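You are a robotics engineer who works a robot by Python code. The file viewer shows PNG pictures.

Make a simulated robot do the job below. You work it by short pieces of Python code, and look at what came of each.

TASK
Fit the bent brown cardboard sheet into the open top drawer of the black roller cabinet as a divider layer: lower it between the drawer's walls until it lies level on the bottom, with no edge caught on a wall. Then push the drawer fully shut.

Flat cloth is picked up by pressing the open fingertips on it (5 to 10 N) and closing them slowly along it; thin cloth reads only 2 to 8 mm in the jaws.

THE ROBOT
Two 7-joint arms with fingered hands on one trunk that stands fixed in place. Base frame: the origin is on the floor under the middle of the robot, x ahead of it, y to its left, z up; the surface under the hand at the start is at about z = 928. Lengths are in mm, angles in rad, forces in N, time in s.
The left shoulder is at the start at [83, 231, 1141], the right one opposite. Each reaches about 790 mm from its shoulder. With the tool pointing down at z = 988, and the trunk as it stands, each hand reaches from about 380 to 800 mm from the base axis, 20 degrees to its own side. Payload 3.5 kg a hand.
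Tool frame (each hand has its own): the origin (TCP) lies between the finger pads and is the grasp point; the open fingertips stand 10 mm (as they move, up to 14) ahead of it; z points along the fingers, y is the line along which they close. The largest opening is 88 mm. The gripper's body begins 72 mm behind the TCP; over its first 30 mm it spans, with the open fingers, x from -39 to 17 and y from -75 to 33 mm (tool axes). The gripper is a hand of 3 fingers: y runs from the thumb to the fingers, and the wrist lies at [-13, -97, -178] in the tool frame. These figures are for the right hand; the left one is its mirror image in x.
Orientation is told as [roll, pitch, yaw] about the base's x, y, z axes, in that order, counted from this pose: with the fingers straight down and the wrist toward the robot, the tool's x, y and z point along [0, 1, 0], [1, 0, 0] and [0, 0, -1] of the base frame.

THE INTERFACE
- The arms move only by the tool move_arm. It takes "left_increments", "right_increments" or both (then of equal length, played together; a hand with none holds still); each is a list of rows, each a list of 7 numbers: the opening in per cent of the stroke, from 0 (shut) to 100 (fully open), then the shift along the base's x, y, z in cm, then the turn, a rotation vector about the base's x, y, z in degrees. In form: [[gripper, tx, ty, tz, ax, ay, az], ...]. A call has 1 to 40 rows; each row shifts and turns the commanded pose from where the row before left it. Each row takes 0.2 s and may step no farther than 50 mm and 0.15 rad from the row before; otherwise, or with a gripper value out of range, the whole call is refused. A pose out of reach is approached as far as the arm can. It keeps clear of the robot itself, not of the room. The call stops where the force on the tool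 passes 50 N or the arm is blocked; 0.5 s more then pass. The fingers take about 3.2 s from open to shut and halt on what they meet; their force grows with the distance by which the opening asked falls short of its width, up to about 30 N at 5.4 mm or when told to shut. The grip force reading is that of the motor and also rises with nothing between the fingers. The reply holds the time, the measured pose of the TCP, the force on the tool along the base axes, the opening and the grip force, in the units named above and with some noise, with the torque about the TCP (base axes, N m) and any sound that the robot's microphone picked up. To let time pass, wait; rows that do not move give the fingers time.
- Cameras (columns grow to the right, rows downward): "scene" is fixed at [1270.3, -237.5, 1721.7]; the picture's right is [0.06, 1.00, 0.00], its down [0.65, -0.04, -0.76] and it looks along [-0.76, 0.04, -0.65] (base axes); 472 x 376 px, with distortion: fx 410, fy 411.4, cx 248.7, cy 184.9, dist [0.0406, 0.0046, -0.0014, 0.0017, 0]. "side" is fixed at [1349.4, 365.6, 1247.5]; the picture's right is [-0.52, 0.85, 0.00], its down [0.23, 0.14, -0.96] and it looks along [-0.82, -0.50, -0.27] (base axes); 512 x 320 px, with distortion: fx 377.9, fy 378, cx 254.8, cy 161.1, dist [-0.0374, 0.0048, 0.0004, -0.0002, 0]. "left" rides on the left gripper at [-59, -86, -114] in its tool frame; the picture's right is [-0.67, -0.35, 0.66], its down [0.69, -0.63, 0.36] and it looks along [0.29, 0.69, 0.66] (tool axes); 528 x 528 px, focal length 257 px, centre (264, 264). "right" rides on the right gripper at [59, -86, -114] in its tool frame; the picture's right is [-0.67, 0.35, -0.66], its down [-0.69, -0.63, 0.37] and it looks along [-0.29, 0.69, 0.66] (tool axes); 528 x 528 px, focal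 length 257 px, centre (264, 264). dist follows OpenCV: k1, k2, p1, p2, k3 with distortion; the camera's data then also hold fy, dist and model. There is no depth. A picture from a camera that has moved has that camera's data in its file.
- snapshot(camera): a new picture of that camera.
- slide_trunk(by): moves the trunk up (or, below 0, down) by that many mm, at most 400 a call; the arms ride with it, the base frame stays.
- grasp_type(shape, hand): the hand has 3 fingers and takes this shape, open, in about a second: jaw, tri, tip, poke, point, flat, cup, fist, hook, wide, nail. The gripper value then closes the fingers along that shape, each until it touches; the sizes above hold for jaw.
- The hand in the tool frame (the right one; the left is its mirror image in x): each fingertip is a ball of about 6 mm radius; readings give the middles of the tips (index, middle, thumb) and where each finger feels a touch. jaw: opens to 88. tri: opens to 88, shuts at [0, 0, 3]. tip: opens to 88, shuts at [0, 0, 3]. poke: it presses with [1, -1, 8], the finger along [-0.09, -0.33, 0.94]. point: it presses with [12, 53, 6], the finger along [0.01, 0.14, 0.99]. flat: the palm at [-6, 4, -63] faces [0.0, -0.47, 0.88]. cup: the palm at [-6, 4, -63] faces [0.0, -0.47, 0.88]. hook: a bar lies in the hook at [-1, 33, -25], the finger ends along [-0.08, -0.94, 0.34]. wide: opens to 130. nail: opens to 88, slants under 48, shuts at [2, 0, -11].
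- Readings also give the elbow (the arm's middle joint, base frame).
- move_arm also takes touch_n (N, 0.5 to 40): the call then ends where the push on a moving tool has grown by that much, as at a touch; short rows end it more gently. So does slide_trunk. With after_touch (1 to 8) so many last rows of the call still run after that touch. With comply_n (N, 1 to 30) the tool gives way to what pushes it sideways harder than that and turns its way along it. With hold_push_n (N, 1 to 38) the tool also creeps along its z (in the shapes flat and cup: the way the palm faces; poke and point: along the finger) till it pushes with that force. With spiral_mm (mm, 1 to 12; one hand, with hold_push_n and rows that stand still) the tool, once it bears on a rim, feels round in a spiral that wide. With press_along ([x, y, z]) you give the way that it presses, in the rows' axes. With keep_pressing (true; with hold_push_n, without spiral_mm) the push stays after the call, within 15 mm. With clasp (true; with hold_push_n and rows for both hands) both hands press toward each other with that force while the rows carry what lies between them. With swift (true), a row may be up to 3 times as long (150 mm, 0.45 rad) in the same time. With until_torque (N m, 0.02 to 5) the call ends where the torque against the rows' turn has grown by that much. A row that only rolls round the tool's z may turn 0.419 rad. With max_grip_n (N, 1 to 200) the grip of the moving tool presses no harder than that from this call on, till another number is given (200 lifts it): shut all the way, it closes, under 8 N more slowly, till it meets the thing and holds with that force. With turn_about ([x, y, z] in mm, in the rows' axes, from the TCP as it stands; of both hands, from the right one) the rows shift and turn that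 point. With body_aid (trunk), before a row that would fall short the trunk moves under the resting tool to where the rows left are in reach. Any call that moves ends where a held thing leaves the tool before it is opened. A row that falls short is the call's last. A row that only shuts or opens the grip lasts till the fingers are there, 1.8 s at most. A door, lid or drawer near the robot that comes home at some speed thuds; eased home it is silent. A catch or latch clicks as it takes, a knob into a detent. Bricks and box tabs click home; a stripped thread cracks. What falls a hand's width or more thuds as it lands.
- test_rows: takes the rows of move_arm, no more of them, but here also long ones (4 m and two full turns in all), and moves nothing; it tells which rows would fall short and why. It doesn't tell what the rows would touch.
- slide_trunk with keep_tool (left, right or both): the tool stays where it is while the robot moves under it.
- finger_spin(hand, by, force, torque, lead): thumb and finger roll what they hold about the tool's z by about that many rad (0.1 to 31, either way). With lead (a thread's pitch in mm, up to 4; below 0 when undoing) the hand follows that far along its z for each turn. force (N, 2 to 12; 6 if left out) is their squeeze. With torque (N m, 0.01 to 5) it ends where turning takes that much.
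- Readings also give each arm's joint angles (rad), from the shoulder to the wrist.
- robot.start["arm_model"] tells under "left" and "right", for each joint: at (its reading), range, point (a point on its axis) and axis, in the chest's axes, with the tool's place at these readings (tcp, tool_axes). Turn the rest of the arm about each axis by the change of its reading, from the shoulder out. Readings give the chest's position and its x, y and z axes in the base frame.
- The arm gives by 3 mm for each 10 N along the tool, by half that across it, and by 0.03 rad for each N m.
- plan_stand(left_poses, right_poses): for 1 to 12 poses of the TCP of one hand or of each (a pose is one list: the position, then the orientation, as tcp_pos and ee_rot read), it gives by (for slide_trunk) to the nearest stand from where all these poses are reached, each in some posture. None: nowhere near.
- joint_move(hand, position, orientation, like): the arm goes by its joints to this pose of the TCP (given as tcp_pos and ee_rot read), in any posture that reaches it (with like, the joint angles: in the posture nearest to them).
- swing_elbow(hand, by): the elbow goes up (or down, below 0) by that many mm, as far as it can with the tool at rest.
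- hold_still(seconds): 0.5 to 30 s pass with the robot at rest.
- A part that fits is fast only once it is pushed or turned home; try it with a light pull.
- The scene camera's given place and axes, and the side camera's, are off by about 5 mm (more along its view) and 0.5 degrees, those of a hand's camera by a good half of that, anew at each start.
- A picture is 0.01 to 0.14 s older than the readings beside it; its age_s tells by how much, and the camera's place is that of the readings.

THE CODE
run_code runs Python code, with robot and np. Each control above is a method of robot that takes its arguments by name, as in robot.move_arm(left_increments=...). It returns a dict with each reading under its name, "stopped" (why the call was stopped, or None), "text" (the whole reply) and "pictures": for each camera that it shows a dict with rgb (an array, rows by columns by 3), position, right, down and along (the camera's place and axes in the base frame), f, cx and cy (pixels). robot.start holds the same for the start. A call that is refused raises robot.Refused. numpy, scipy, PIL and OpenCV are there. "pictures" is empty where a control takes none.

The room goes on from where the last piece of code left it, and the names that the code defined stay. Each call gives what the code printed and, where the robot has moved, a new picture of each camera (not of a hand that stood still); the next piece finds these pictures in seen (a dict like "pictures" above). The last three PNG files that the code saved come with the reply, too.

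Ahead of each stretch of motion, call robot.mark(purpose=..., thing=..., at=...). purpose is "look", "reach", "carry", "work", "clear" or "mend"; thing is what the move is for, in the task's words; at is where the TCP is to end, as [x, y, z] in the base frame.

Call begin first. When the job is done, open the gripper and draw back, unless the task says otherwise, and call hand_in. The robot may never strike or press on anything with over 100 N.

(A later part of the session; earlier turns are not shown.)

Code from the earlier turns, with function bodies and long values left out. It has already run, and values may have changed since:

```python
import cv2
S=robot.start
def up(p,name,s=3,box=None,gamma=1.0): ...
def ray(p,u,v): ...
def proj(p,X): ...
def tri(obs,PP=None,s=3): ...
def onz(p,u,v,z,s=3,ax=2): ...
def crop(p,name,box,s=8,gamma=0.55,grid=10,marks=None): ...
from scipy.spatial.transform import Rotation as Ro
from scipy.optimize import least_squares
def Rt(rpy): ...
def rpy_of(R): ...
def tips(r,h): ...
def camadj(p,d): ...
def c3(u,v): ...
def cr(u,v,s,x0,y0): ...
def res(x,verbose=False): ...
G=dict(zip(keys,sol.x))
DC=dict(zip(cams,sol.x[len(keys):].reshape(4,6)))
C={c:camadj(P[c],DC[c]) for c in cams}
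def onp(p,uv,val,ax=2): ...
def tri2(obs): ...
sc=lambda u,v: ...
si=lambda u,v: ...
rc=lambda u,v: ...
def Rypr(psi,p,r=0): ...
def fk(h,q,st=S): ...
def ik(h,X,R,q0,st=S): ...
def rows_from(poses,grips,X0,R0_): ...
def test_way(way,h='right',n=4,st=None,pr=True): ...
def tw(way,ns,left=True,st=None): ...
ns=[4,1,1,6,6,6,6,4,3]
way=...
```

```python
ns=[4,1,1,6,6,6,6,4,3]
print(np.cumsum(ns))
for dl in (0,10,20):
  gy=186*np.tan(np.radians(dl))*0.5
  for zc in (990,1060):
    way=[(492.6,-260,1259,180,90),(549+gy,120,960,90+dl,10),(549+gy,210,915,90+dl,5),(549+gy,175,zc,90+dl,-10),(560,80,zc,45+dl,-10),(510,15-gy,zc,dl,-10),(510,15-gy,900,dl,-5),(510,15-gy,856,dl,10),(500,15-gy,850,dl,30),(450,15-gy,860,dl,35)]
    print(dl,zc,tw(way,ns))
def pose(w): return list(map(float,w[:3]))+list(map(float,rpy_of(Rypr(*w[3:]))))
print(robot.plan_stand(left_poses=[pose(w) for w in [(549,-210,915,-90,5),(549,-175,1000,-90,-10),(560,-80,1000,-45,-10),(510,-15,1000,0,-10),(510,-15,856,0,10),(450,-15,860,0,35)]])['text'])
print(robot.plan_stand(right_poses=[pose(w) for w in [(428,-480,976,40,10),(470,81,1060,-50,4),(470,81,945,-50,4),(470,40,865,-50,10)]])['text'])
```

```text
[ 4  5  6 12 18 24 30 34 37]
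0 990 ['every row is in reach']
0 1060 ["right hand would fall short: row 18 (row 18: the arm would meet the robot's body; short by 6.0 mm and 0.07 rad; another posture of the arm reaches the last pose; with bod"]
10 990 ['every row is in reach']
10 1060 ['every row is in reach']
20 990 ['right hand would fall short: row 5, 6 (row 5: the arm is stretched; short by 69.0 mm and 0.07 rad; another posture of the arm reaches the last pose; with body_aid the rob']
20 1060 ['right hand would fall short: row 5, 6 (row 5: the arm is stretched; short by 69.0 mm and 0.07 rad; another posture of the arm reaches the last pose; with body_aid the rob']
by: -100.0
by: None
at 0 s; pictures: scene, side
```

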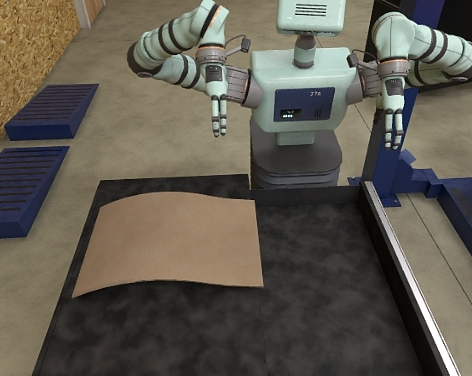

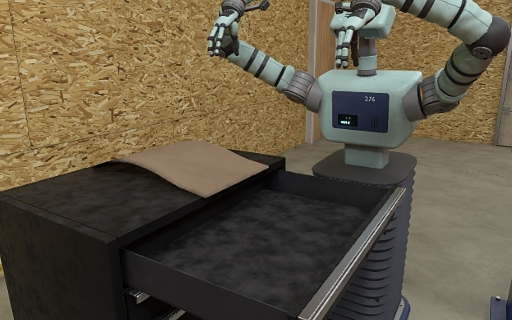

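```python
qL0=np.array(S['left_joint angles'])
w0=(549,-100,975,-90,22)
sols=[]
for j3 in (-0.7,-1.0,-1.3,-1.6,-1.9):
    q,e=ik('left',np.array(w0[:3]),Rypr(*w0[3:]),np.array([1.65+(-1.43-j3)*0.7,0.64,j3,1.39,-0.4,0.9,-0.1]))
    print(q.round(2),round(e,1),fk('left',q)[2][3].round()); sols.append(q)
    way=[w0,(549,-200,910,-90,18),(549,-172,926,-90,-3),(549,-165,1000,-90,-12),(560,-80,1000,-45,-12),(503,-14,1000,0,-12),(503,-14,856,0,10),(470,-14,850,0,55),(470,0,960,0,55),(600,250,960,-90,30),(600,230,888,-90,20),(600,-160,888,-90,20)]
    if j3 in(-1.0,-1.3):
      for a,b in zip(way[:-1],way[1:]):
        for t in np.linspace(0,1,9)[1:]:
            w=np.array(a)*(1-t)+np.array(b)*t; q,e=ik('left',w[:3],Rypr(*w[3:]),q)
        print('    ',b,q.round(2),round(e,1),fk('left',q)[2][3].round())
for t in np.linspace(0,1,11):
    x,R,p=fk('left',qL0*(1-t)+sols[2]*t); print(x.round(),R[:,2].round(2),p[5].round())
```

```text
[ 1.81  0.59 -1.5   1.34 -1.39  1.1  -0.89] 0.0 [ 382.  267. 1172.]
[ 1.88  0.59 -1.61  1.34 -1.25  1.02 -0.91] 0.0 [ 380.  262. 1190.]
     (549, -200, 910, -90, 18) [ 1.77  0.24 -1.59  0.98 -1.25  0.93 -0.94] 0.0 [ 379.  170. 1126.]
     (549, -172, 926, -90, -3) [ 1.51  0.42 -1.36  1.19 -1.15  0.71 -1.12] 0.0 [ 379.  245. 1069.]
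     (549, -165, 1000, -90, -12) [ 1.5   0.5  -1.23  1.3  -1.08  0.7  -1.14] 0.0 [ 379.  269. 1078.]
     (560, -80, 1000, -45, -12) [ 2.24  0.53 -2.23  1.9   0.06 -0.76 -0.41] 0.0 [ 354.  225. 1276.]
     (503, -14, 1000, 0, -12) [ 2.45  0.23 -2.17  2.05  1.29 -1.52 -0.05] 0.0 [ 313.  120. 1305.]
     (503, -14, 856, 0, 10) [ 2.14  0.2  -2.19  1.84  1.22 -1.21 -0.33] 0.0 [ 359.  135. 1219.]
     (470, -14, 850, 0, 55) [ 1.97  0.43 -1.88  1.58  2.22 -1.19 -1.43] 0.0 [ 379.  211. 1197.]
     (470, 0, 960, 0, 55) [ 2.16  0.59 -1.8   1.66  2.46 -1.37 -1.44] 0.0 [ 358.  240. 1266.]
     (600, 250, 960, -90, 30) [ 1.07  0.63 -0.    1.25  2.34 -2.86 -3.  ] 16.1 [ 325.  363. 1001.]
     (600, 230, 888, -90, 20) [ 0.93  0.44  0.19  1.3   2.2  -2.86 -3.  ] 43.5 [305. 328. 944.]
     (600, -160, 888, -90, 20) [ 1.38  0.2  -0.9   1.14  1.57 -1.48 -3.  ] 59.2 [ 364.  195. 1025.]
[ 1.94  0.59 -1.72  1.34 -1.12  0.96 -0.95] 0.0 [ 377.  256. 1206.]
     (549, -200, 910, -90, 18) [ 1.82  0.23 -1.68  0.98 -1.11  0.88 -0.97] 0.0 [ 379.  165. 1138.]
     (549, -172, 926, -90, -3) [ 1.55  0.43 -1.44  1.19 -1.01  0.66 -1.17] 0.0 [ 382.  243. 1081.]
     (549, -165, 1000, -90, -12) [ 1.55  0.51 -1.31  1.3  -0.95  0.65 -1.19] 0.0 [ 381.  268. 1091.]
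     (560, -80, 1000, -45, -12) [ 2.19  0.57 -2.17  1.9   0.1  -0.75 -0.52] 0.0 [ 358.  239. 1265.]
     (503, -14, 1000, 0, -12) [ 2.37  0.27 -2.11  2.05  1.3  -1.61 -0.08] 0.0 [ 328.  137. 1293.]
     (503, -14, 856, 0, 10) [ 2.07  0.24 -2.13  1.85  1.22 -1.29 -0.36] 0.0 [ 367.  152. 1206.]
     (470, -14, 850, 0, 55) [ 1.93  0.45 -1.83  1.58  2.19 -1.24 -1.4 ] 0.0 [ 382.  218. 1187.]
     (470, 0, 960, 0, 55) [ 2.12  0.6  -1.75  1.66  2.44 -1.42 -1.4 ] 0.0 [ 362.  244. 1256.]
     (600, 250, 960, -90, 30) [ 1.07  0.63 -0.    1.25  2.34 -2.86 -3.  ] 16.1 [ 325.  363. 1001.]
     (600, 230, 888, -90, 20) [ 0.93  0.44  0.19  1.3   2.2  -2.86 -3.  ] 43.5 [305. 328. 944.]
     (600, -160, 888, -90, 20) [ 1.38  0.2  -0.9   1.14  1.57 -1.48 -3.  ] 59.2 [ 364.  195. 1025.]
[ 2.    0.58 -1.81  1.34 -0.99  0.91 -0.99] 0.0 [ 374.  249. 1219.]
[ 2.05  0.56 -1.89  1.34 -0.86  0.86 -1.04] 0.0 [ 371.  241. 1231.]
[ 530.   94. 1237.] [ 0.  0. -1.] [ 433.  107. 1415.]
[ 581.   75. 1235.] [ 0.21  0.04 -0.98] [ 451.   95. 1390.]
[ 627.   55. 1241.] [ 0.45  0.09 -0.89] [ 468.   83. 1363.]
[ 663.   31. 1253.] [ 0.69  0.13 -0.71] [ 483.   73. 1336.]
[ 683.   -2. 1265.] [ 0.89  0.11 -0.44] [ 496.   64. 1308.]
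[ 684.  -43. 1265.] [ 0.99 -0.01 -0.14] [ 507.   55. 1279.]
[ 668.  -87. 1247.] [ 0.96 -0.24  0.12] [ 516.   48. 1249.]
[ 639. -124. 1203.] [ 0.81 -0.53  0.24] [ 524.   42. 1220.]
[ 605. -144. 1136.] [ 0.56 -0.81  0.19] [ 530.   36. 1190.]
[ 572. -137. 1055.] [ 0.27 -0.96 -0.05] [ 534.   32. 1161.]
[ 549. -100.  975.] [ 0.   -0.93 -0.37] [ 536.   29. 1131.]
at 0 s; pictures: none, as the robot has not moved
```

```python
def show(r,h='left'):
    print('t',r['time_s'],'stopped',r['stopped'])
    for k in ('tcp_pos','ft_force','torque','width','gripper_force','fingertips','joint angles','elbow'): print(' ',k,r.get(h+'_'+k))
    print('  ypr',ypr(Rt(r[h+'_ee_rot'])).round(1),'chest',r.get('chest position'))
def ypr(R):
    z=R[:,2];psi=np.degrees(np.arctan2(z[1],z[0]));p=np.degrees(-np.arcsin(z[2]))
    D=Rypr(psi,p).T@R
    return np.array([psi,p,np.degrees(np.arctan2(D[1,0],D[0,0]))])
robot.mark(purpose='reach',thing='bent brown cardboard sheet',at=[549,-197,910])
w0=(549,-105,955,-90,20)
r=robot.joint_move(hand='left',position=pose(w0)[:3],orientation=pose(w0)[3:],like=[1.8,0.57,-1.52,1.32,-1.3,1.0,-0.9])
print(r['text']);show(r)
```

```text
time_s: 4.2
left_tcp_pos: [548.5, -104.4, 955.5]
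left_ee_rot: [0.003, 1.223, 1.576]
left_ft_force: [0.0, 1.1, -0.3]
left_torque: [-0.02, -0.02, -0.02]
left_width: 88.0
left_gripper_force: 0.1
left_shape: jaw
left_fingertips: [[-5.4, 48.9, 1.5], [9.7, 49.3, 4.0], [-0.1, -49.8, 1.0]]
left_joint angles: [1.791, 0.588, -1.543, 1.361, -1.344, 0.997, -0.869]
left_elbow: [382.3, 268.6, 1165.4]
right_tcp_pos: [491.9, -262.0, 1258.4]
right_ee_rot: [0.002, 0.005, 0.0]
right_ft_force: [-0.2, 0.1, -0.6]
right_torque: [0.0, -0.03, 0.0]
right_width: 87.8
right_gripper_force: 0.0
right_shape: jaw
right_fingertips: [[4.4, 48.1, 2.0], [-9.4, 50.1, 3.5], [0.1, -49.7, 0.9]]
right_joint angles: [2.218, 1.447, -1.253, 1.709, -2.103, 1.972, -3.004]
right_elbow: [219.2, -454.8, 1292.7]
trunk travel left (down, up): [-199.0, 255.0]
chest position: [26.1, -1.0, 1122.2]
chest axes: [[0.9847, 0.0002, -0.1741], [0.0, 1.0, 0.001], [0.1741, -0.001, 0.9847]]
t 4.2 stopped None
  tcp_pos [548.5, -104.4, 955.5]
  ft_force [0.0, 1.1, -0.3]
  torque [-0.02, -0.02, -0.02]
  width 88.0
  gripper_force 0.1
  fingertips [[-5.4, 48.9, 1.5], [9.7, 49.3, 4.0], [-0.1, -49.8, 1.0]]
  joint angles [1.791, 0.588, -1.543, 1.361, -1.344, 0.997, -0.869]
  elbow [382.3, 268.6, 1165.4]
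  ypr [-89.9  19.9  -0.1] chest [26.1, -1.0, 1122.2]
at 4 s; pictures: scene, left, side
```

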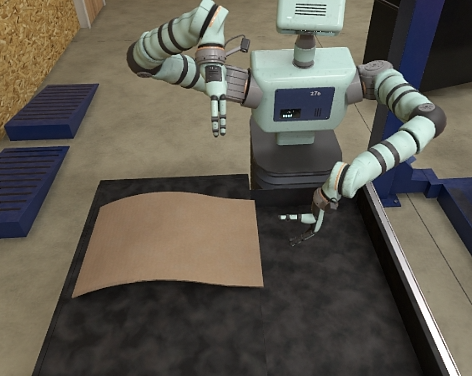

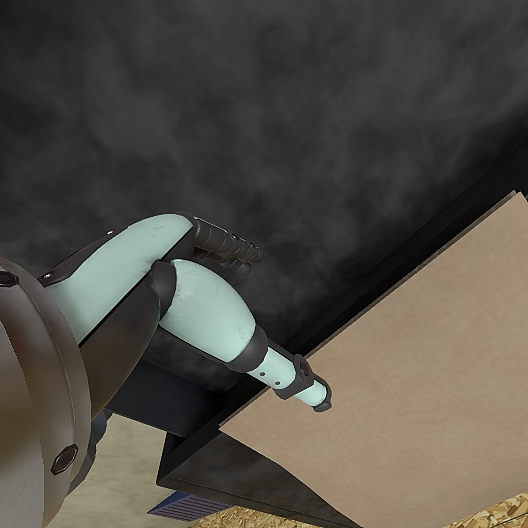

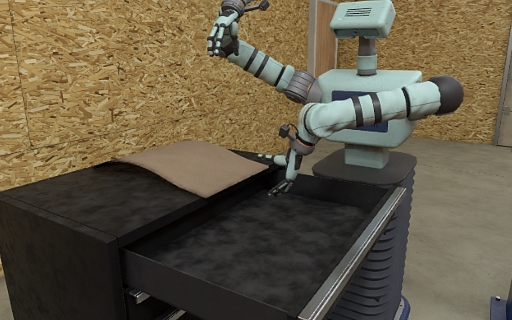

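```python
Rz=Ro.from_euler('z',G['yaw']).as_matrix(); c0=np.array([600,-185,0])
def W(a,b,c): return Rz@(np.array([G.get(a,a),G.get(b,b),G.get(c,c)],float)-c0)+c0
def seg(A,B,n=20): return np.linspace(A,B,n)
cab=[seg(W('cx0','cyf','cz'),W(800,'cyf','cz')),seg(W(300,'cyf','czl'),W(800,'cyf','czl')),seg(W('dx0','cyf','dzt'),W('dx0',-50,'dzt')),seg(W('dx0','dyb','dzb'),W('dx0',-50,'dzb')),seg(W('dx0','dyb','dzb'),W(800,'dyb','dzb'))]
sh=[seg([399,-176.1,931],[699.4,-177.8,931])]
crop(seen['left'],'a.png',(0,0,528,528),3,gamma=0.5,grid=50,marks=cab+sh)
crop(seen['left'],'b.png',(428,150,528,260),10,gamma=0.5)
crop(seen['left'],'c.png',(150,360,290,500),8,gamma=0.5)
P1=dict(seen); r1=r
def way_poses(way,ns):
    poses=[];gs=[]
    for a,b,n in zip(way[:-1],way[1:],ns):
        for t in np.linspace(0,1,n+1)[1:]:
            w=np.array(a,float)*(1-t)+np.array(b,float)*t; poses.append((w[:3],Rypr(*w[3:5])))
    return poses
def cur(r,h='left'): return tuple(r[h+'_tcp_pos'])+tuple(ypr(Rt(r[h+'_ee_rot']))[:2])
def twl(r,way,ns):
    poses=way_poses([cur(r)]+way,ns)
    t=robot.test_rows(left_increments=rows_from(poses,[30]*40,r['left_tcp_pos'],Rt(r['left_ee_rot'])))
    return [l[:200] for l in t['text'].split('\n') if 'fingertips' not in l]
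ns=[2,2,2,7,7,5,5,3];print(np.cumsum(ns))
for zc in (975,1020):
  for mx in (560,610):
    print(zc,mx,twl(r,[(549,-200,910,-90,18),(549,-172,926,-90,-3),(549,-165,zc,-90,-12),(mx,-80,zc,-45,-12),(503,-14,zc,0,-12),(503,-14,856,0,10),(470,-14,850,0,55),(470,0,960,0,55)],ns))
```

```text
[ 2  4  6 13 20 25 30 33]
975 560 ['every row is in reach']
975 610 ['every row is in reach']
1020 560 ['every row is in reach']
1020 610 ['every row is in reach']
at 4 s; pictures: scene, side, a.png, b.png, c.png
```

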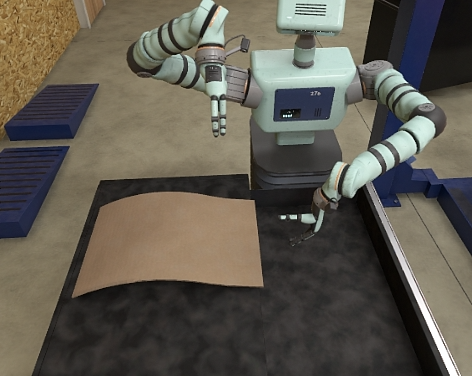

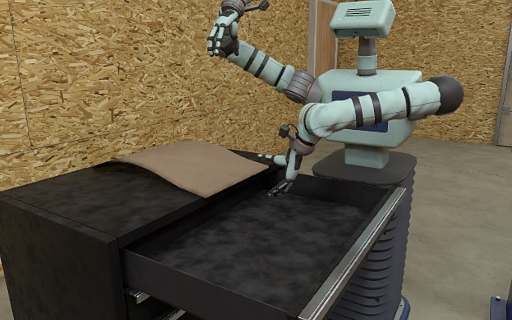

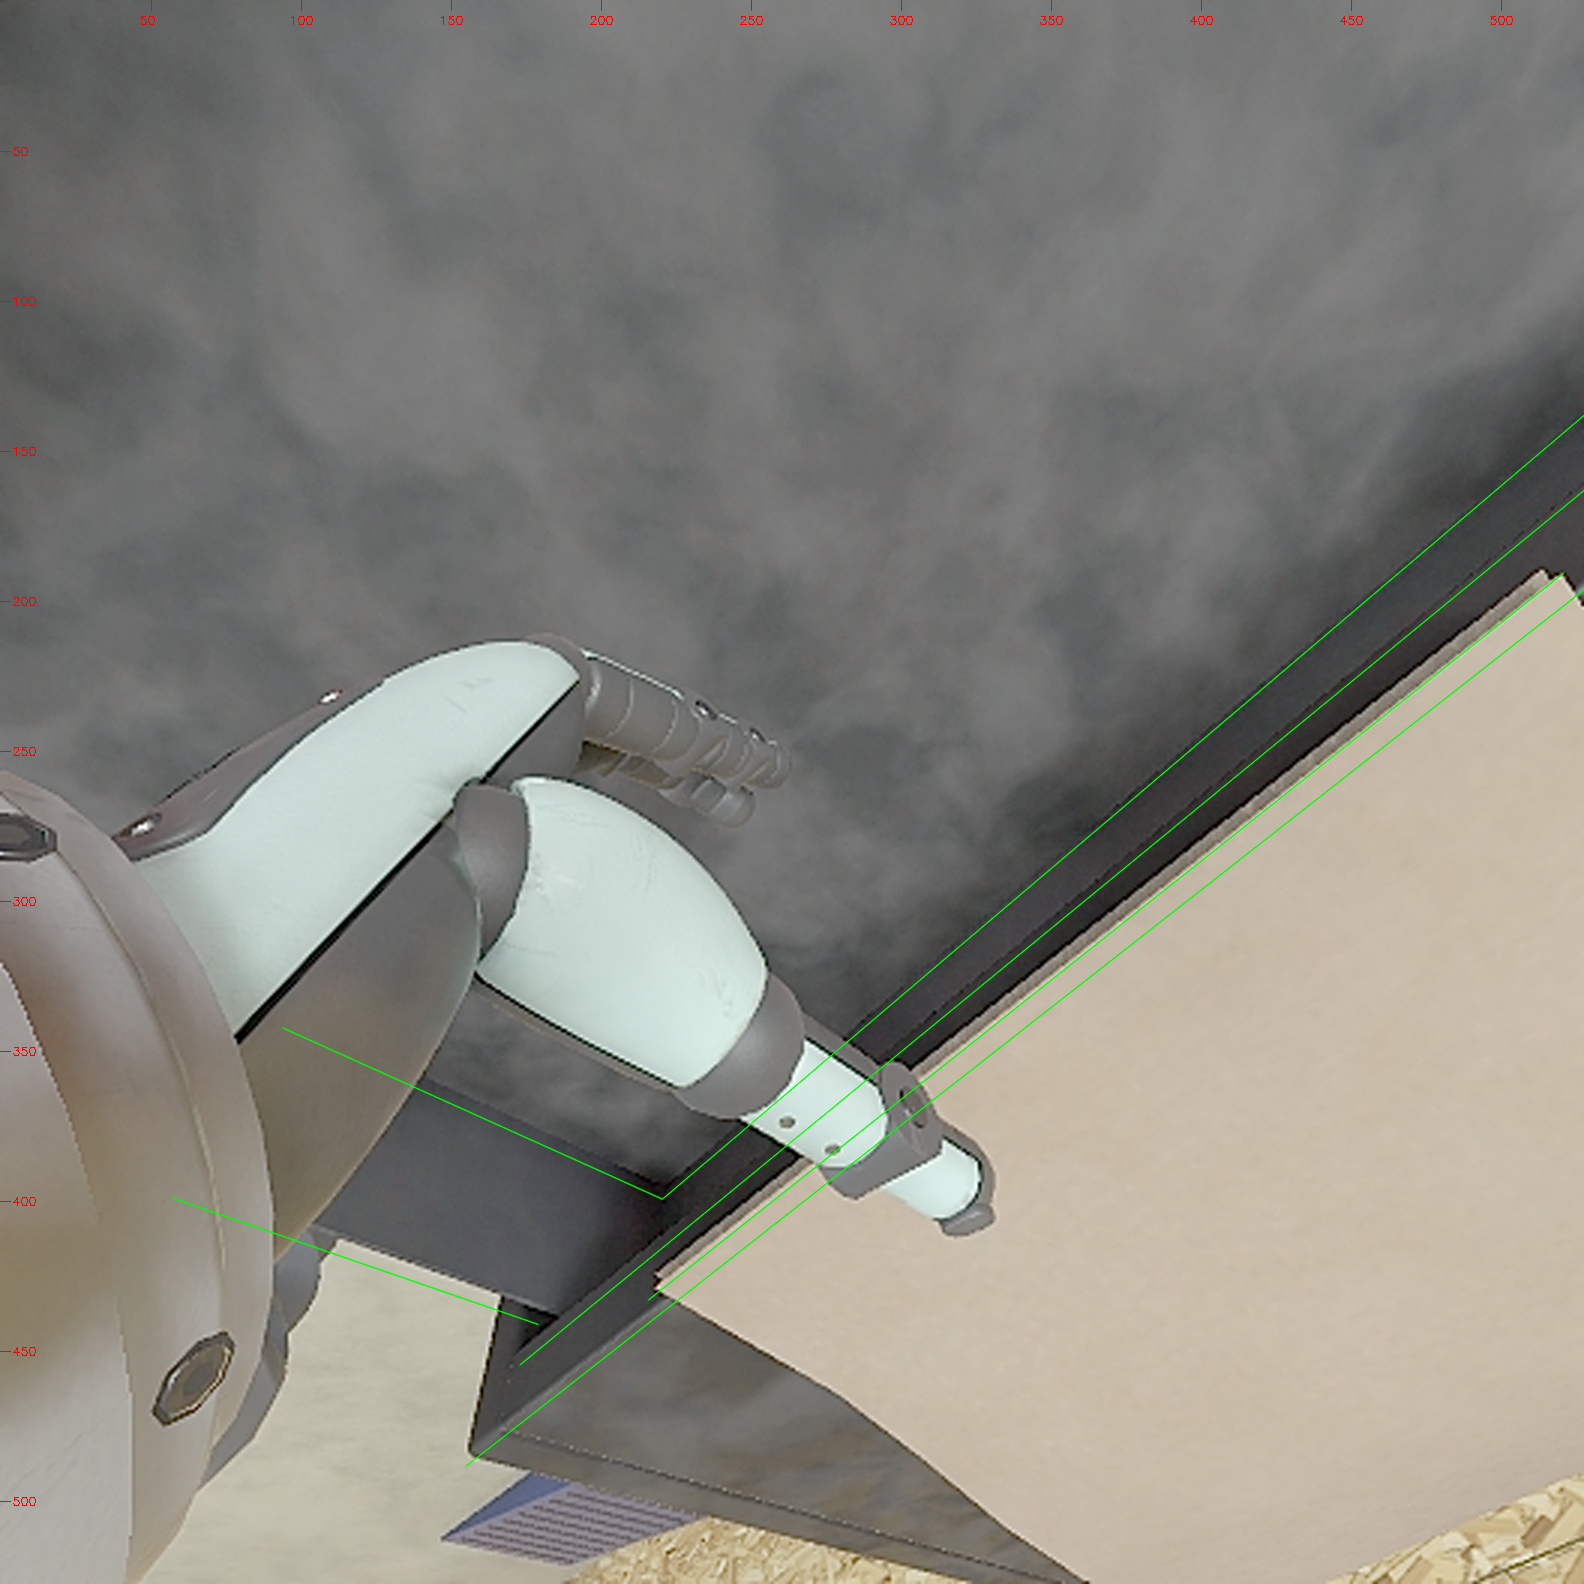

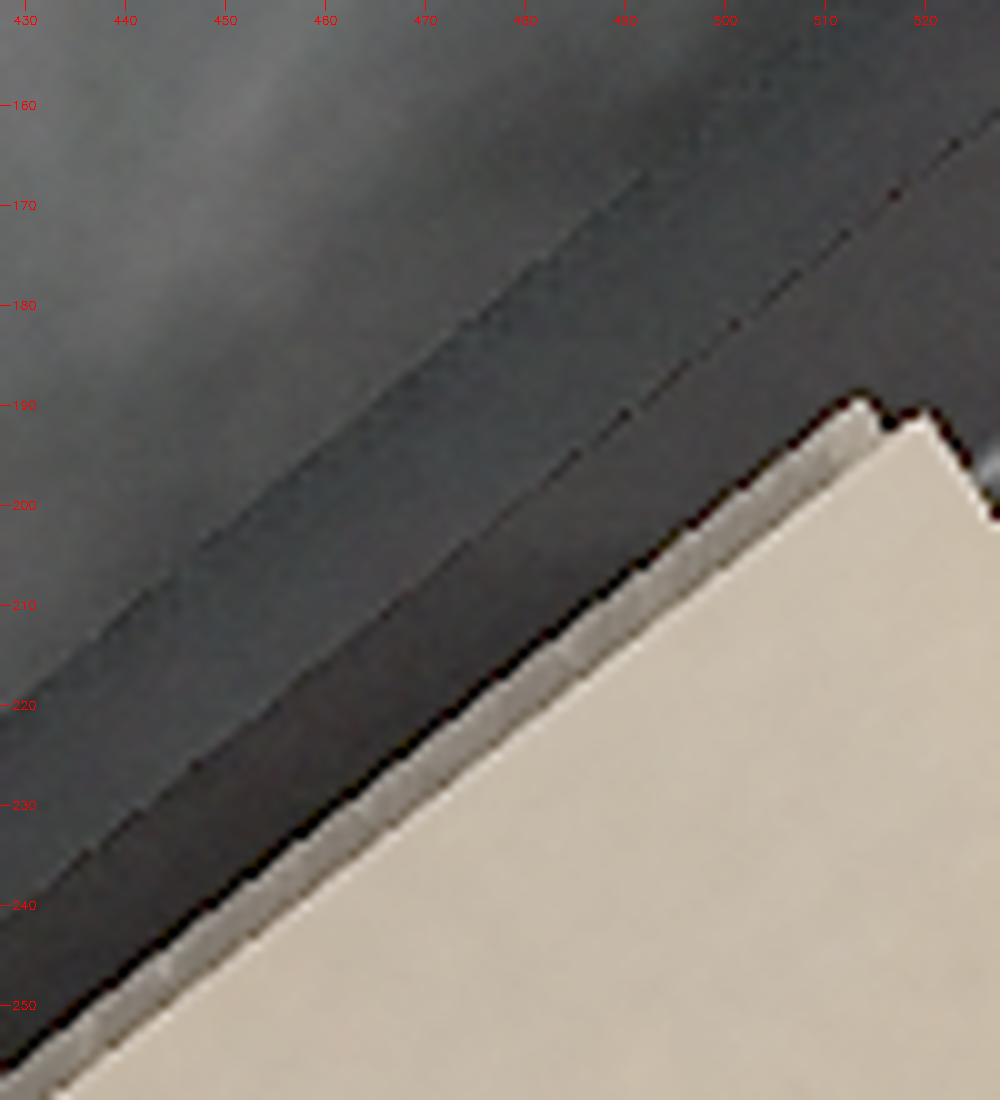

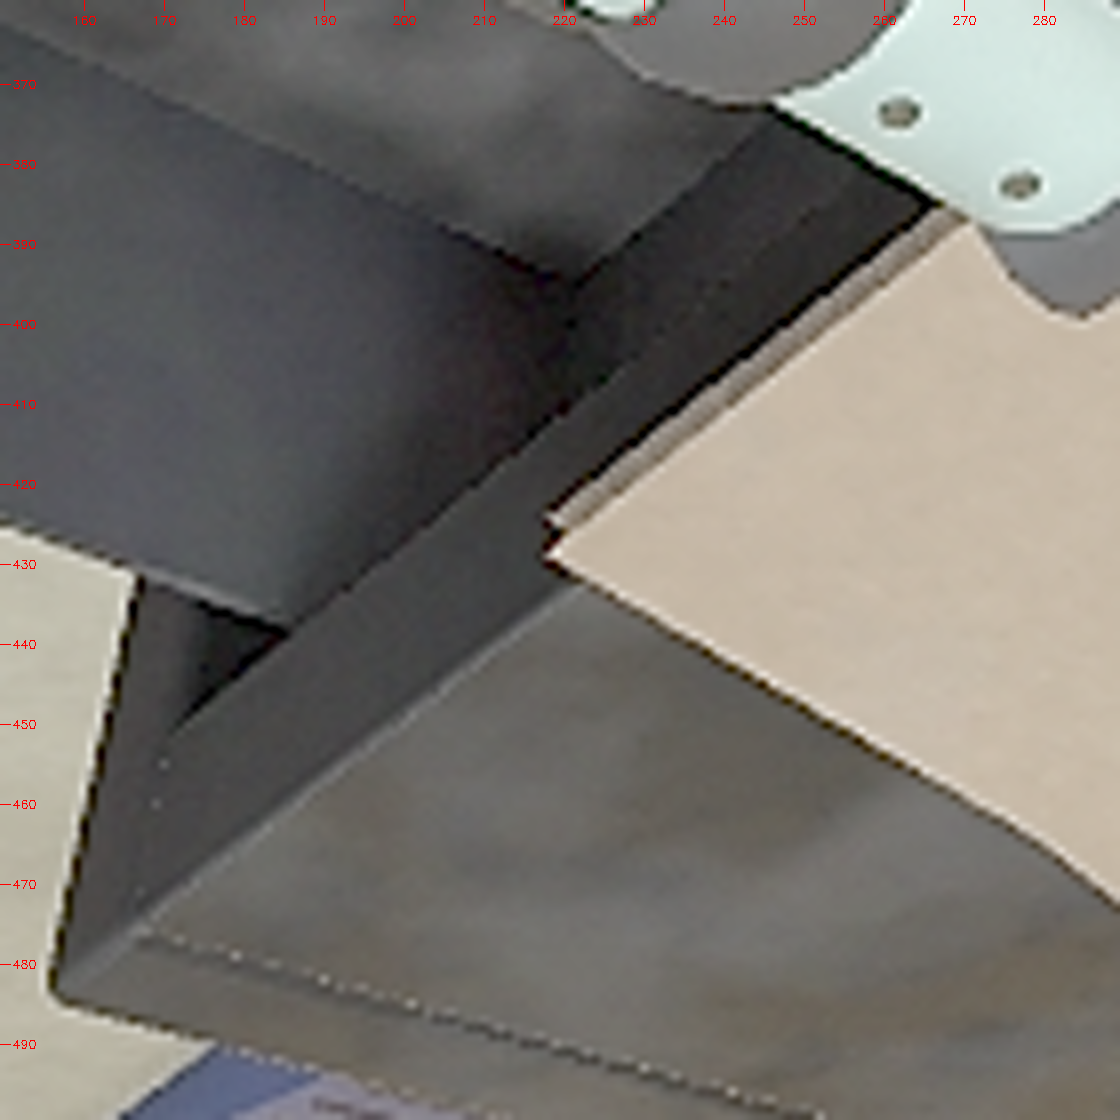

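```python
from scipy.interpolate import PchipInterpolator, CubicSpline
def smooth(way,n,ts=None,ease=True):
    Wp=np.array(way,float)
    if ts is None:
        d=np.linalg.norm(np.diff(Wp,axis=0)*([1,1,1]+[3]*(Wp.shape[1]-3)),axis=1); ts=np.r_[0,np.cumsum(d)]/d.sum()
    f=PchipInterpolator(ts,Wp); t=np.linspace(0,1,n+1)[1:]
    if ease: t=0.4*t+0.6*(1-np.cos(np.pi*t))/2
    return f(t)
def mkrows(r,ws,g,h='left'):
    g=[g]*len(ws) if np.isscalar(g) else g
    return rows_from([(w[:3],Rypr(*w[3:])) for w in ws],g,r[h+'_tcp_pos'],Rt(r[h+'_ee_rot']))
robot.mark(purpose='reach',thing='bent brown cardboard sheet',at=[549,-195,910])
ws=smooth([cur(r),(549,-150,926,-90,20),(549,-195,918,-90,20)],7)
r=robot.move_arm(left_increments=mkrows(r,ws,65));show(r);print(tips(r,'left').round(1))
if not r['stopped'] and abs(r['left_ft_force'][2])<2:
    r=robot.move_arm(left_increments=[[65,0,0,-0.15,0,0,0]]*10,touch_n=2.5);show(r);print(tips(r,'left').round(1))
print(r['text'][:900])
```

```text
t 6.1 stopped None
  tcp_pos [550.5, -195.7, 919.3]
  ft_force [-0.5, 0.7, -0.8]
  torque [-0.01, -0.02, -0.01]
  width 58.2
  gripper_force 0.1
  fingertips [[-4.1, 35.0, 3.9], [9.2, 35.1, 3.1], [0.7, -34.8, 2.8]]
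  joint angles [1.775, 0.264, -1.541, 1.023, -1.349, 0.995, -0.894]
  elbow [380.9, 178.0, 1131.8]
  ypr [-89.8  19.9  -0.1] chest [27.0, -2.1, 1121.9]
[[ 554.5 -187.4  885.1]
 [ 541.2 -186.7  885.3]
 [ 549.9 -210.2  951.1]]
t 8.7 stopped stopped in row 10 (left hand): the force on the tool changed by as much as was asked; the commanded pose now lies on the row's line, as far along as the tool got
  tcp_pos [548.1, -194.3, 906.2]
  ft_force [0.4, 1.4, 2.6]
  torque [-0.06, 0.02, 0.0]
  width 60.1
  gripper_force 0.0
  fingertips [[-4.1, 35.0, 3.9], [9.2, 35.1, 3.1], [-0.4, -36.5, 2.6]]
  joint angles [1.752, 0.251, -1.546, 1.012, -1.353, 0.976, -0.897]
  elbow [379.2, 177.1, 1125.7]
  ypr [-90.   19.8  -0.1] chest [26.7, -2.0, 1122.0]
[[ 552.1 -186.1  871.9]
 [ 538.8 -185.3  872.1]
 [ 548.6 -209.1  939.7]]
time_s: 8.7
left_tcp_pos: [548.1, -194.3, 906.2]
left_ee_rot: [0.006, 1.225, 1.578]
left_ft_force: [0.4, 1.4, 2.6]
left_torque: [-0.06, 0.02, 0.0]
left_width: 60.1
left_gripper_force: 0.0
left_shape: jaw
left_fingertips: [[-4.1, 35.0, 3.9], [9.2, 35.1, 3.1], [-0.4, -36.5, 2.6]]
left_touch: [-, -, [0.2, -33.5, 4.7]]
left_joint angles: [1.752, 0.251, -1.546, 1.012, -1.353, 0.976, -0.897]
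left_elbow: [379.2, 177.1, 1125.7]
right_tcp_pos: [491.8, -262.2, 1258.3]
right_ee_rot: [0.002, 0.005, 0.0]
right_ft_force: [0.7, 0.1, 1.4]
right_torque: [-0.01, -0.01, 0.01]
right_width: 87.8
right_gripper_force: 0.1
right_shape: jaw
right_fingertips: [[4.4, 48.1, 2.0], [-9.4, 50.1, 3.5], [0.1, -49.7, 0.9]]
right_joint angles: [2.218, 1.445, -1.253, 1.709, -2.103, 1.972, -3.002]
right_elbow: [225.3, -452.6, 1293.4]
left joints allow a turn about the tool's z of: [0.698, -0.524]
trunk travel left (down, up
at 9 s; pictures: scene, left, side
```

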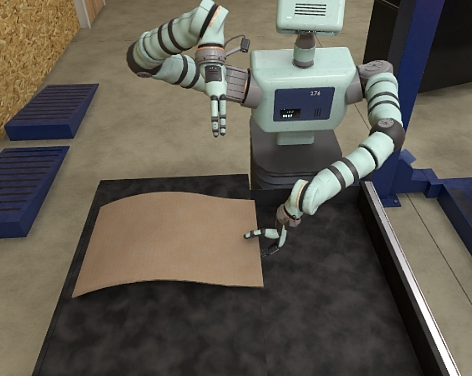

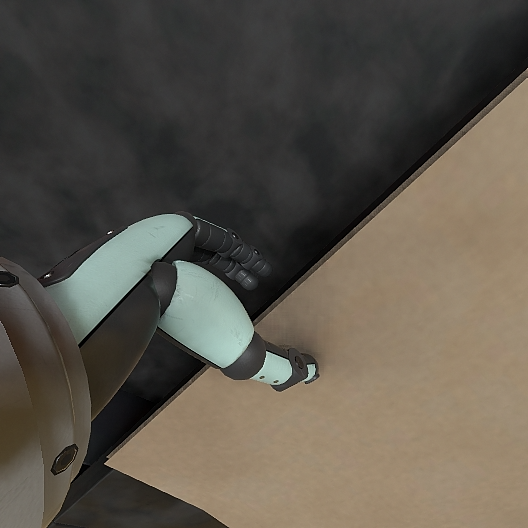

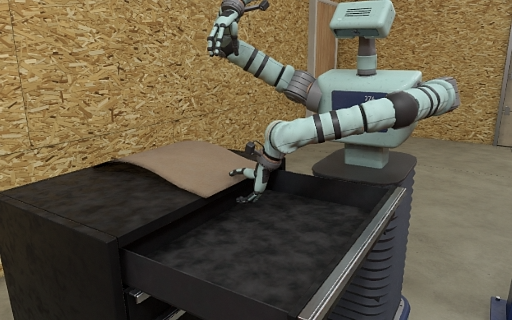

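```python
robot.mark(purpose='work',thing='bent brown cardboard sheet',at=[548,-152,899])
fr=np.array([.5,.9,1.1,1.2,1.2,1.1,.9,.5]);fr/=fr.sum()
r=robot.move_arm(left_increments=[[65,0,4.2*f,-0.72*f,0,0,0] for f in fr]);show(r);print(tips(r,'left').round(1),r.get('left_touch'))
def adj(p,c): return camadj(p,DC[c])
crop(r['pictures']['scene'],'a.png',(60,170,310,310),6) if 'scene' in r['pictures'] else None
```

```text
t 10.8 stopped None
  tcp_pos [549.5, -154.8, 899.4]
  ft_force [-0.2, -1.5, 6.2]
  torque [-0.06, 0.03, 0.02]
  width 58.7
  gripper_force 0.0
  fingertips [[-4.1, 35.0, 3.9], [9.2, 35.1, 3.1], [1.2, -36.4, 0.9]]
  joint angles [1.719, 0.386, -1.559, 1.169, -1.37, 0.935, -0.874]
  elbow [385.0, 218.0, 1122.6]
  ypr [-89.9  19.8  -0.1] chest [24.0, -0.7, 1122.0]
[[ 553.5 -146.6  865.1]
 [ 540.2 -145.9  865.3]
 [ 548.4 -168.   933.4]] [None, None, [0.9, -33.2, 3.8]]
at 11 s; pictures: scene, left, side
```

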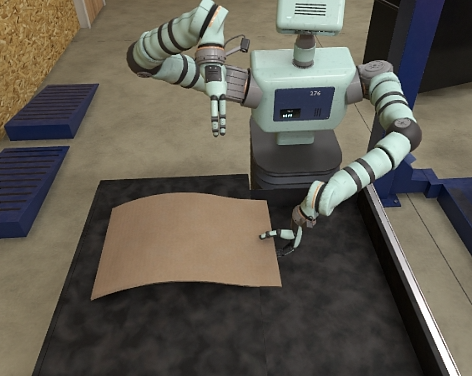

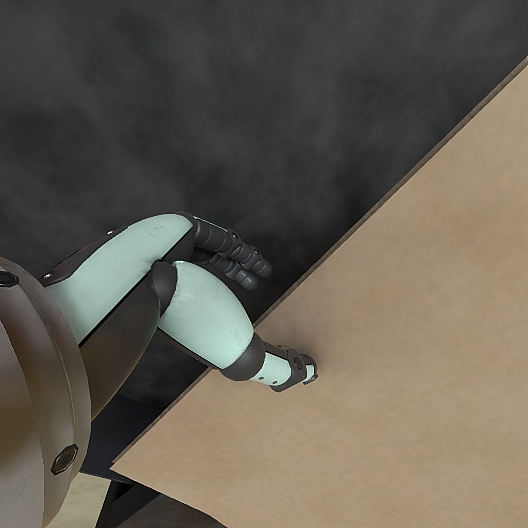

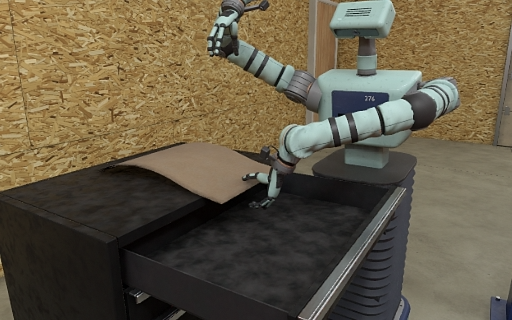

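```python
r2=r;P2=dict(seen)
# sheet model: s along length from the held end (0) to the far end (442), top surface height above held end
ps=np.array([0,7,24,41,59,76,93,110,127,143,160,176,193,209,226,243,259,276,293,309,326,344,361,379,397,415,434,442.])
ph=np.array([931,931.9,934.3,937,939.5,942,945.8,950.7,955,960,964.7,968.7,972.1,974.8,976.5,977.8,978.4,977.9,976.8,974.8,972,968,963.6,958,951.2,943.8,934.8,931])-931
def sheet_outline():
    # local: X along length, Y across, Z up; origin mid of held edge (top surface)
    a=np.c_[ps,np.full_like(ps,150),ph];b=np.c_[ps,np.full_like(ps,-150),ph][::-1]
    return np.r_[a,np.linspace(a[-1],b[0],12)[1:-1],b,np.linspace(b[-1],a[0],12)[1:]]
SO=sheet_outline()
def sheetW(x): return SO@Ro.from_euler('xyz',x[3:],degrees=True).as_matrix().T+x[:3]
def edgefit(x0,pics,rng=4,it=4):
    x=np.array(x0,float)
    for k in range(it):
        obs=[]
        for p in pics:
            im=p['rgb'].astype(np.float32);m=im[...,0];H,Wd=m.shape
            Xw=sheetW(x);q=proj(p,Xw);front=(Xw-p['position'])@np.array(p['along'])>20
            for i in range(1,len(q)-1):
                if not(front[i-1] and front[i+1]) or not(8<q[i,0]<Wd-8 and 8<q[i,1]<H-8): continue
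                t1=q[i+1]-q[i];t0=q[i]-q[i-1]
                if t1@t0<0.9*np.linalg.norm(t1)*np.linalg.norm(t0): continue
                t=t0+t1;t/=np.linalg.norm(t);n=np.array([-t[1],t[0]])
                ss=np.arange(-rng-2,rng+2.01,0.25);pp=(q[i]-0.5+ss[:,None]*n).astype(np.float32)
                v=cv2.remap(im,pp[None,:,0],pp[None,:,1],cv2.INTER_LINEAR)[0]
                g=np.gradient(v[:,0]);j=8+np.argmax(np.abs(g[8:-8]));a,b=v[j-8],v[j+8]
                hi,lo=(a,b) if a[0]>b[0] else (b,a)
                if hi[0]-hi[2]>20 and hi[0]>hi[1]+10 and lo[0]<75 and hi[0]>95:
                    w=np.clip(g[j-4:j+5]*np.sign(g[j]),0,None);s=(w*ss[j-4:j+5]).sum()/w.sum()
                    obs.append((p,i,n,q[i]+s*n))
        def f(x):
            Xw=sheetW(x);Q={id(p):proj(p,Xw) for p in pics}
            return np.r_[[(Q[id(p)][i]-u)@n for p,i,n,u in obs],(x-x0)*0.01]
        s=least_squares(f,x,loss='soft_l1',f_scale=0.5);x=s.x
    return x,len(obs),float(np.median(np.abs(s.fun)))
cs,cd=adj(seen['scene'],'scene'),adj(seen['side'],'side')
print(edgefit([549,-177,931,0,0,-90],[C['scene'],C['side']]))
xs,n,e=edgefit([549,-137,925,0,-1,-90],[cs,cd]);print(xs.round(1),n,e)
crop(cs,'a.png',(60,170,330,310),5,marks=[sheetW(xs)]);crop(cd,'b.png',(80,115,330,225),6)
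```

```text
(array([ 5.46733045e+02, -1.77117327e+02,  9.28085146e+02, -3.61863146e-01,
       -4.35019976e-01, -8.97922397e+01]), 118, 0.25434135087662135)
[ 5.442e+02 -1.373e+02  9.216e+02 -8.000e-01 -1.700e+00 -8.800e+01] 114 0.40242935290555787
at 11 s; pictures: a.png, b.png
```

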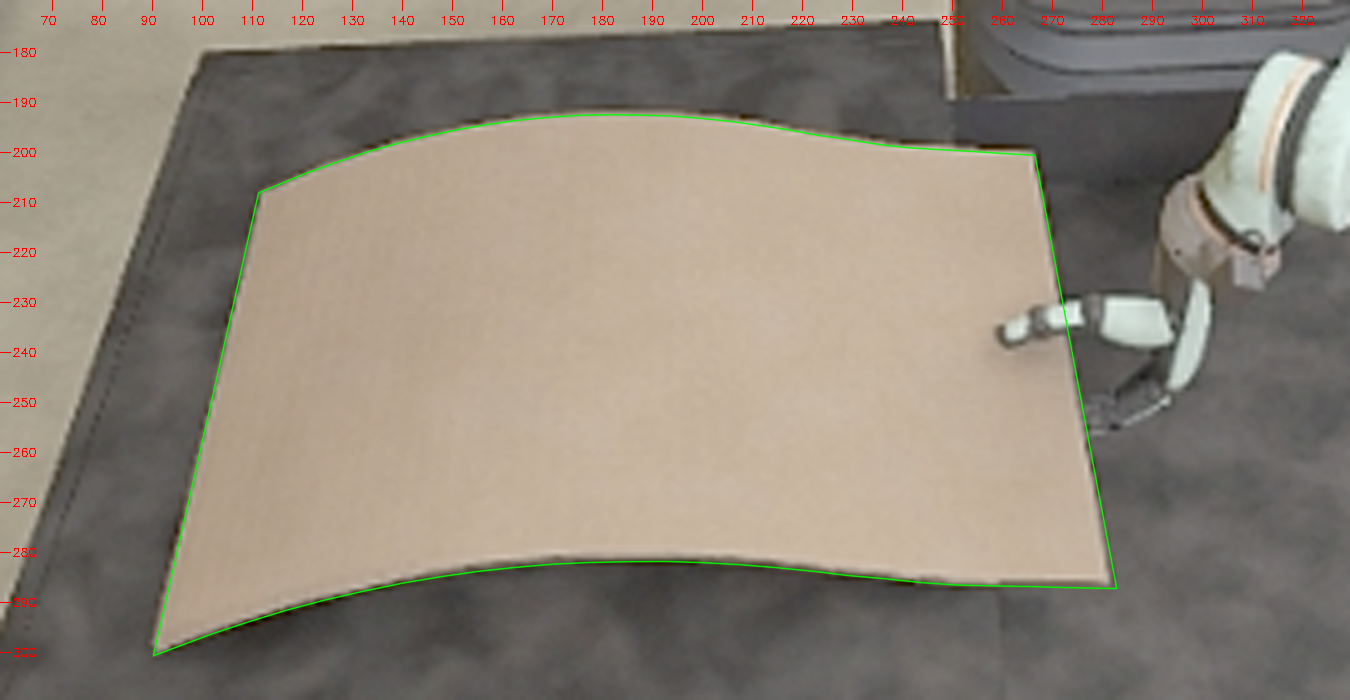

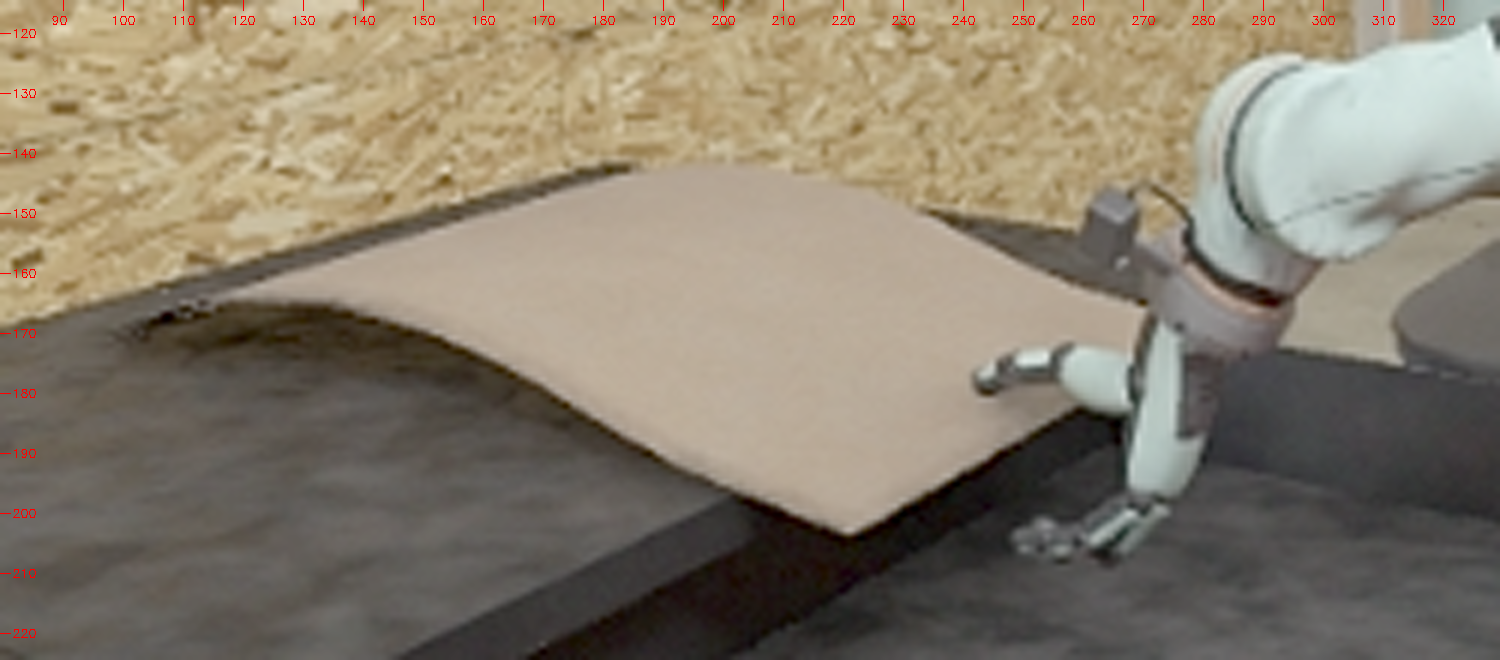

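```python
np.set_printoptions(suppress=True)
robot.mark(purpose='reach',thing='bent brown cardboard sheet',at=[551,-170,928])
ws=smooth([cur(r),(550,-160,912,-89,12),(551,-170,928,-88,-4)],7)
rows=mkrows(r,ws,[65,55,45,35,25,15,5])+[[0,0,0,0,0,0,0]]*3
r=robot.move_arm(left_increments=rows);show(r);print(tips(r,'left').round(1),r.get('left_touch'))
```

```text
t 14.4 stopped None
  tcp_pos [550.7, -168.0, 926.1]
  ft_force [0.0, -0.7, 0.0]
  torque [0.04, -0.01, -0.04]
  width 0.0
  gripper_force 30.1
  fingertips [[-4.4, 0.6, 3.2], [9.4, 0.8, 2.1], [0.4, -8.8, 2.1]]
  joint angles [1.477, 0.438, -1.316, 1.25, -1.258, 0.684, -1.011]
  elbow [379.5, 254.5, 1062.5]
  ypr [-88.2  -3.5   0. ] chest [25.7, -2.5, 1121.8]
[[ 555.2 -171.1  925.7]
 [ 541.4 -170.4  925.4]
 [ 550.3 -169.6  935. ]] [[-4.3, -2.1, 2.7], [9.8, -2.3, 2.9], [0.2, -5.8, 2.5]]
at 14 s; pictures: scene, left, side
```

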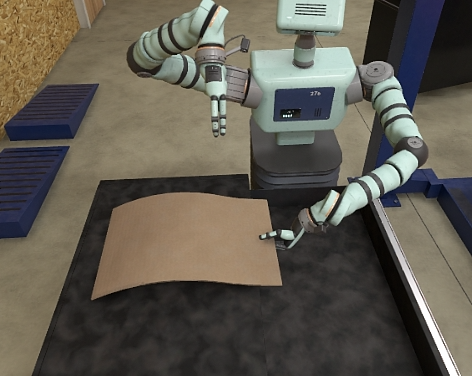

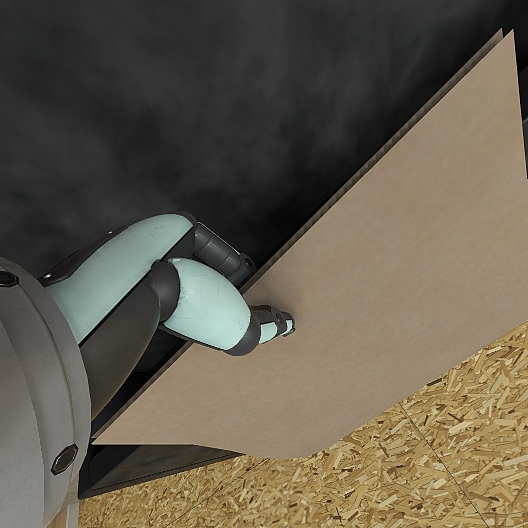

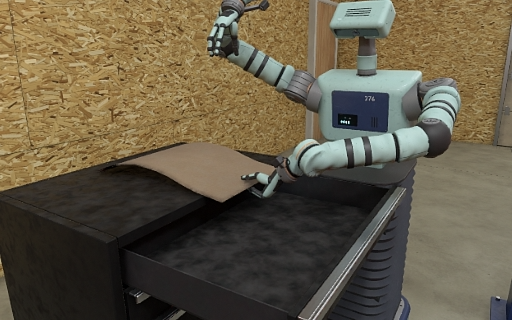

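```python
r3=r;P3=dict(seen)
robot.mark(purpose='carry',thing='bent brown cardboard sheet',at=[503,-14,856])
ws=smooth([cur(r),(552,-162,1000,-88,-13)],7)
r=robot.move_arm(left_increments=mkrows(r,ws,0));show(r);print(tips(r,'left').round(1),r.get('left_touch'))
```

```text
t 16.3 stopped None
  tcp_pos [552.4, -162.5, 999.5]
  ft_force [-0.4, -0.6, -0.6]
  torque [0.14, 0.02, 0.0]
  width 0.0
  gripper_force 29.9
  fingertips [[-4.9, -0.1, 3.6], [8.6, 0.5, 3.1], [0.2, -9.7, 1.5]]
  joint angles [1.457, 0.508, -1.182, 1.353, -1.194, 0.665, -1.031]
  elbow [378.2, 275.4, 1066.2]
  ypr [-88.1 -13.    0. ] chest [25.7, -2.5, 1121.8]
[[ 557.4 -165.8 1000.4]
 [ 543.9 -165.9  999.7]
 [ 552.2 -161.8 1009.3]] [[-5.1, -2.3, 2.3], [9.6, -3.1, 3.7], [0.1, -7.0, 2.1]]
at 16 s; pictures: scene, left, side
```

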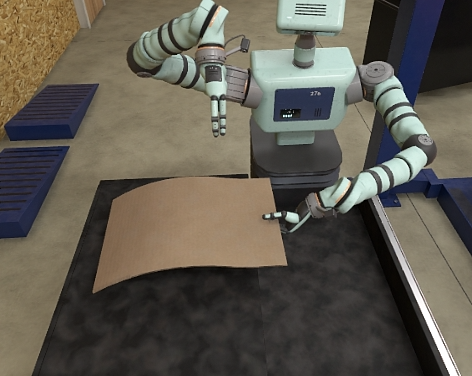

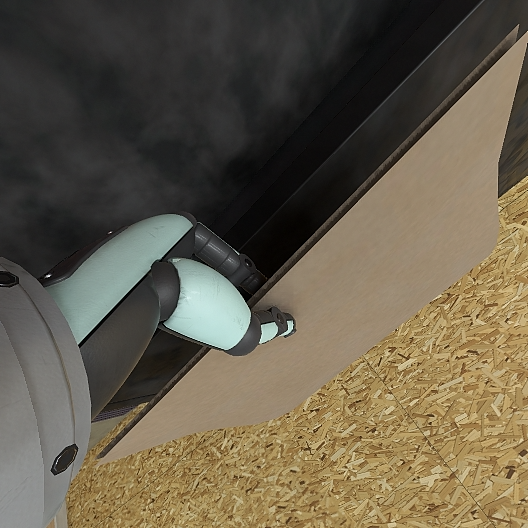

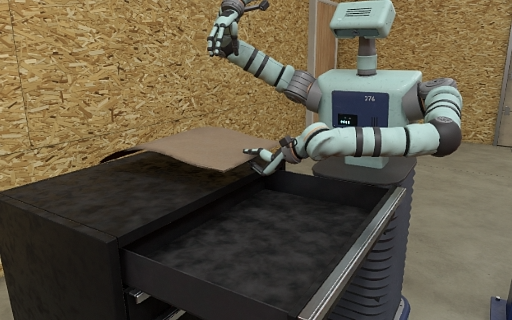

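```python
r4=r;P4=dict(seen)
cs,cd=adj(seen['scene'],'scene'),adj(seen['side'],'side')
xs,n,e=edgefit([547,-131,1005,0,7,-88],[cs,cd],rng=6,it=6);print(xs.round(1),n,e, sheetW(xs)[[0,27,38,65]].round())
crop(cs,'a.png',(60,160,330,310),5,marks=[sheetW(xs)]);crop(cd,'b.png',(80,110,330,205),6,marks=[sheetW(xs)]);crop(cd,'c.png',(80,110,330,205),6)
```

```text
[ 543.6 -130.  1004.2   -1.8    5.7  -88.1] 89 0.30445497862770143 [[ 693. -125. 1000.]
 [ 708. -564.  956.]
 [ 408. -575.  965.]
 [ 394. -135. 1009.]]
at 16 s; pictures: a.png, b.png, c.png
```

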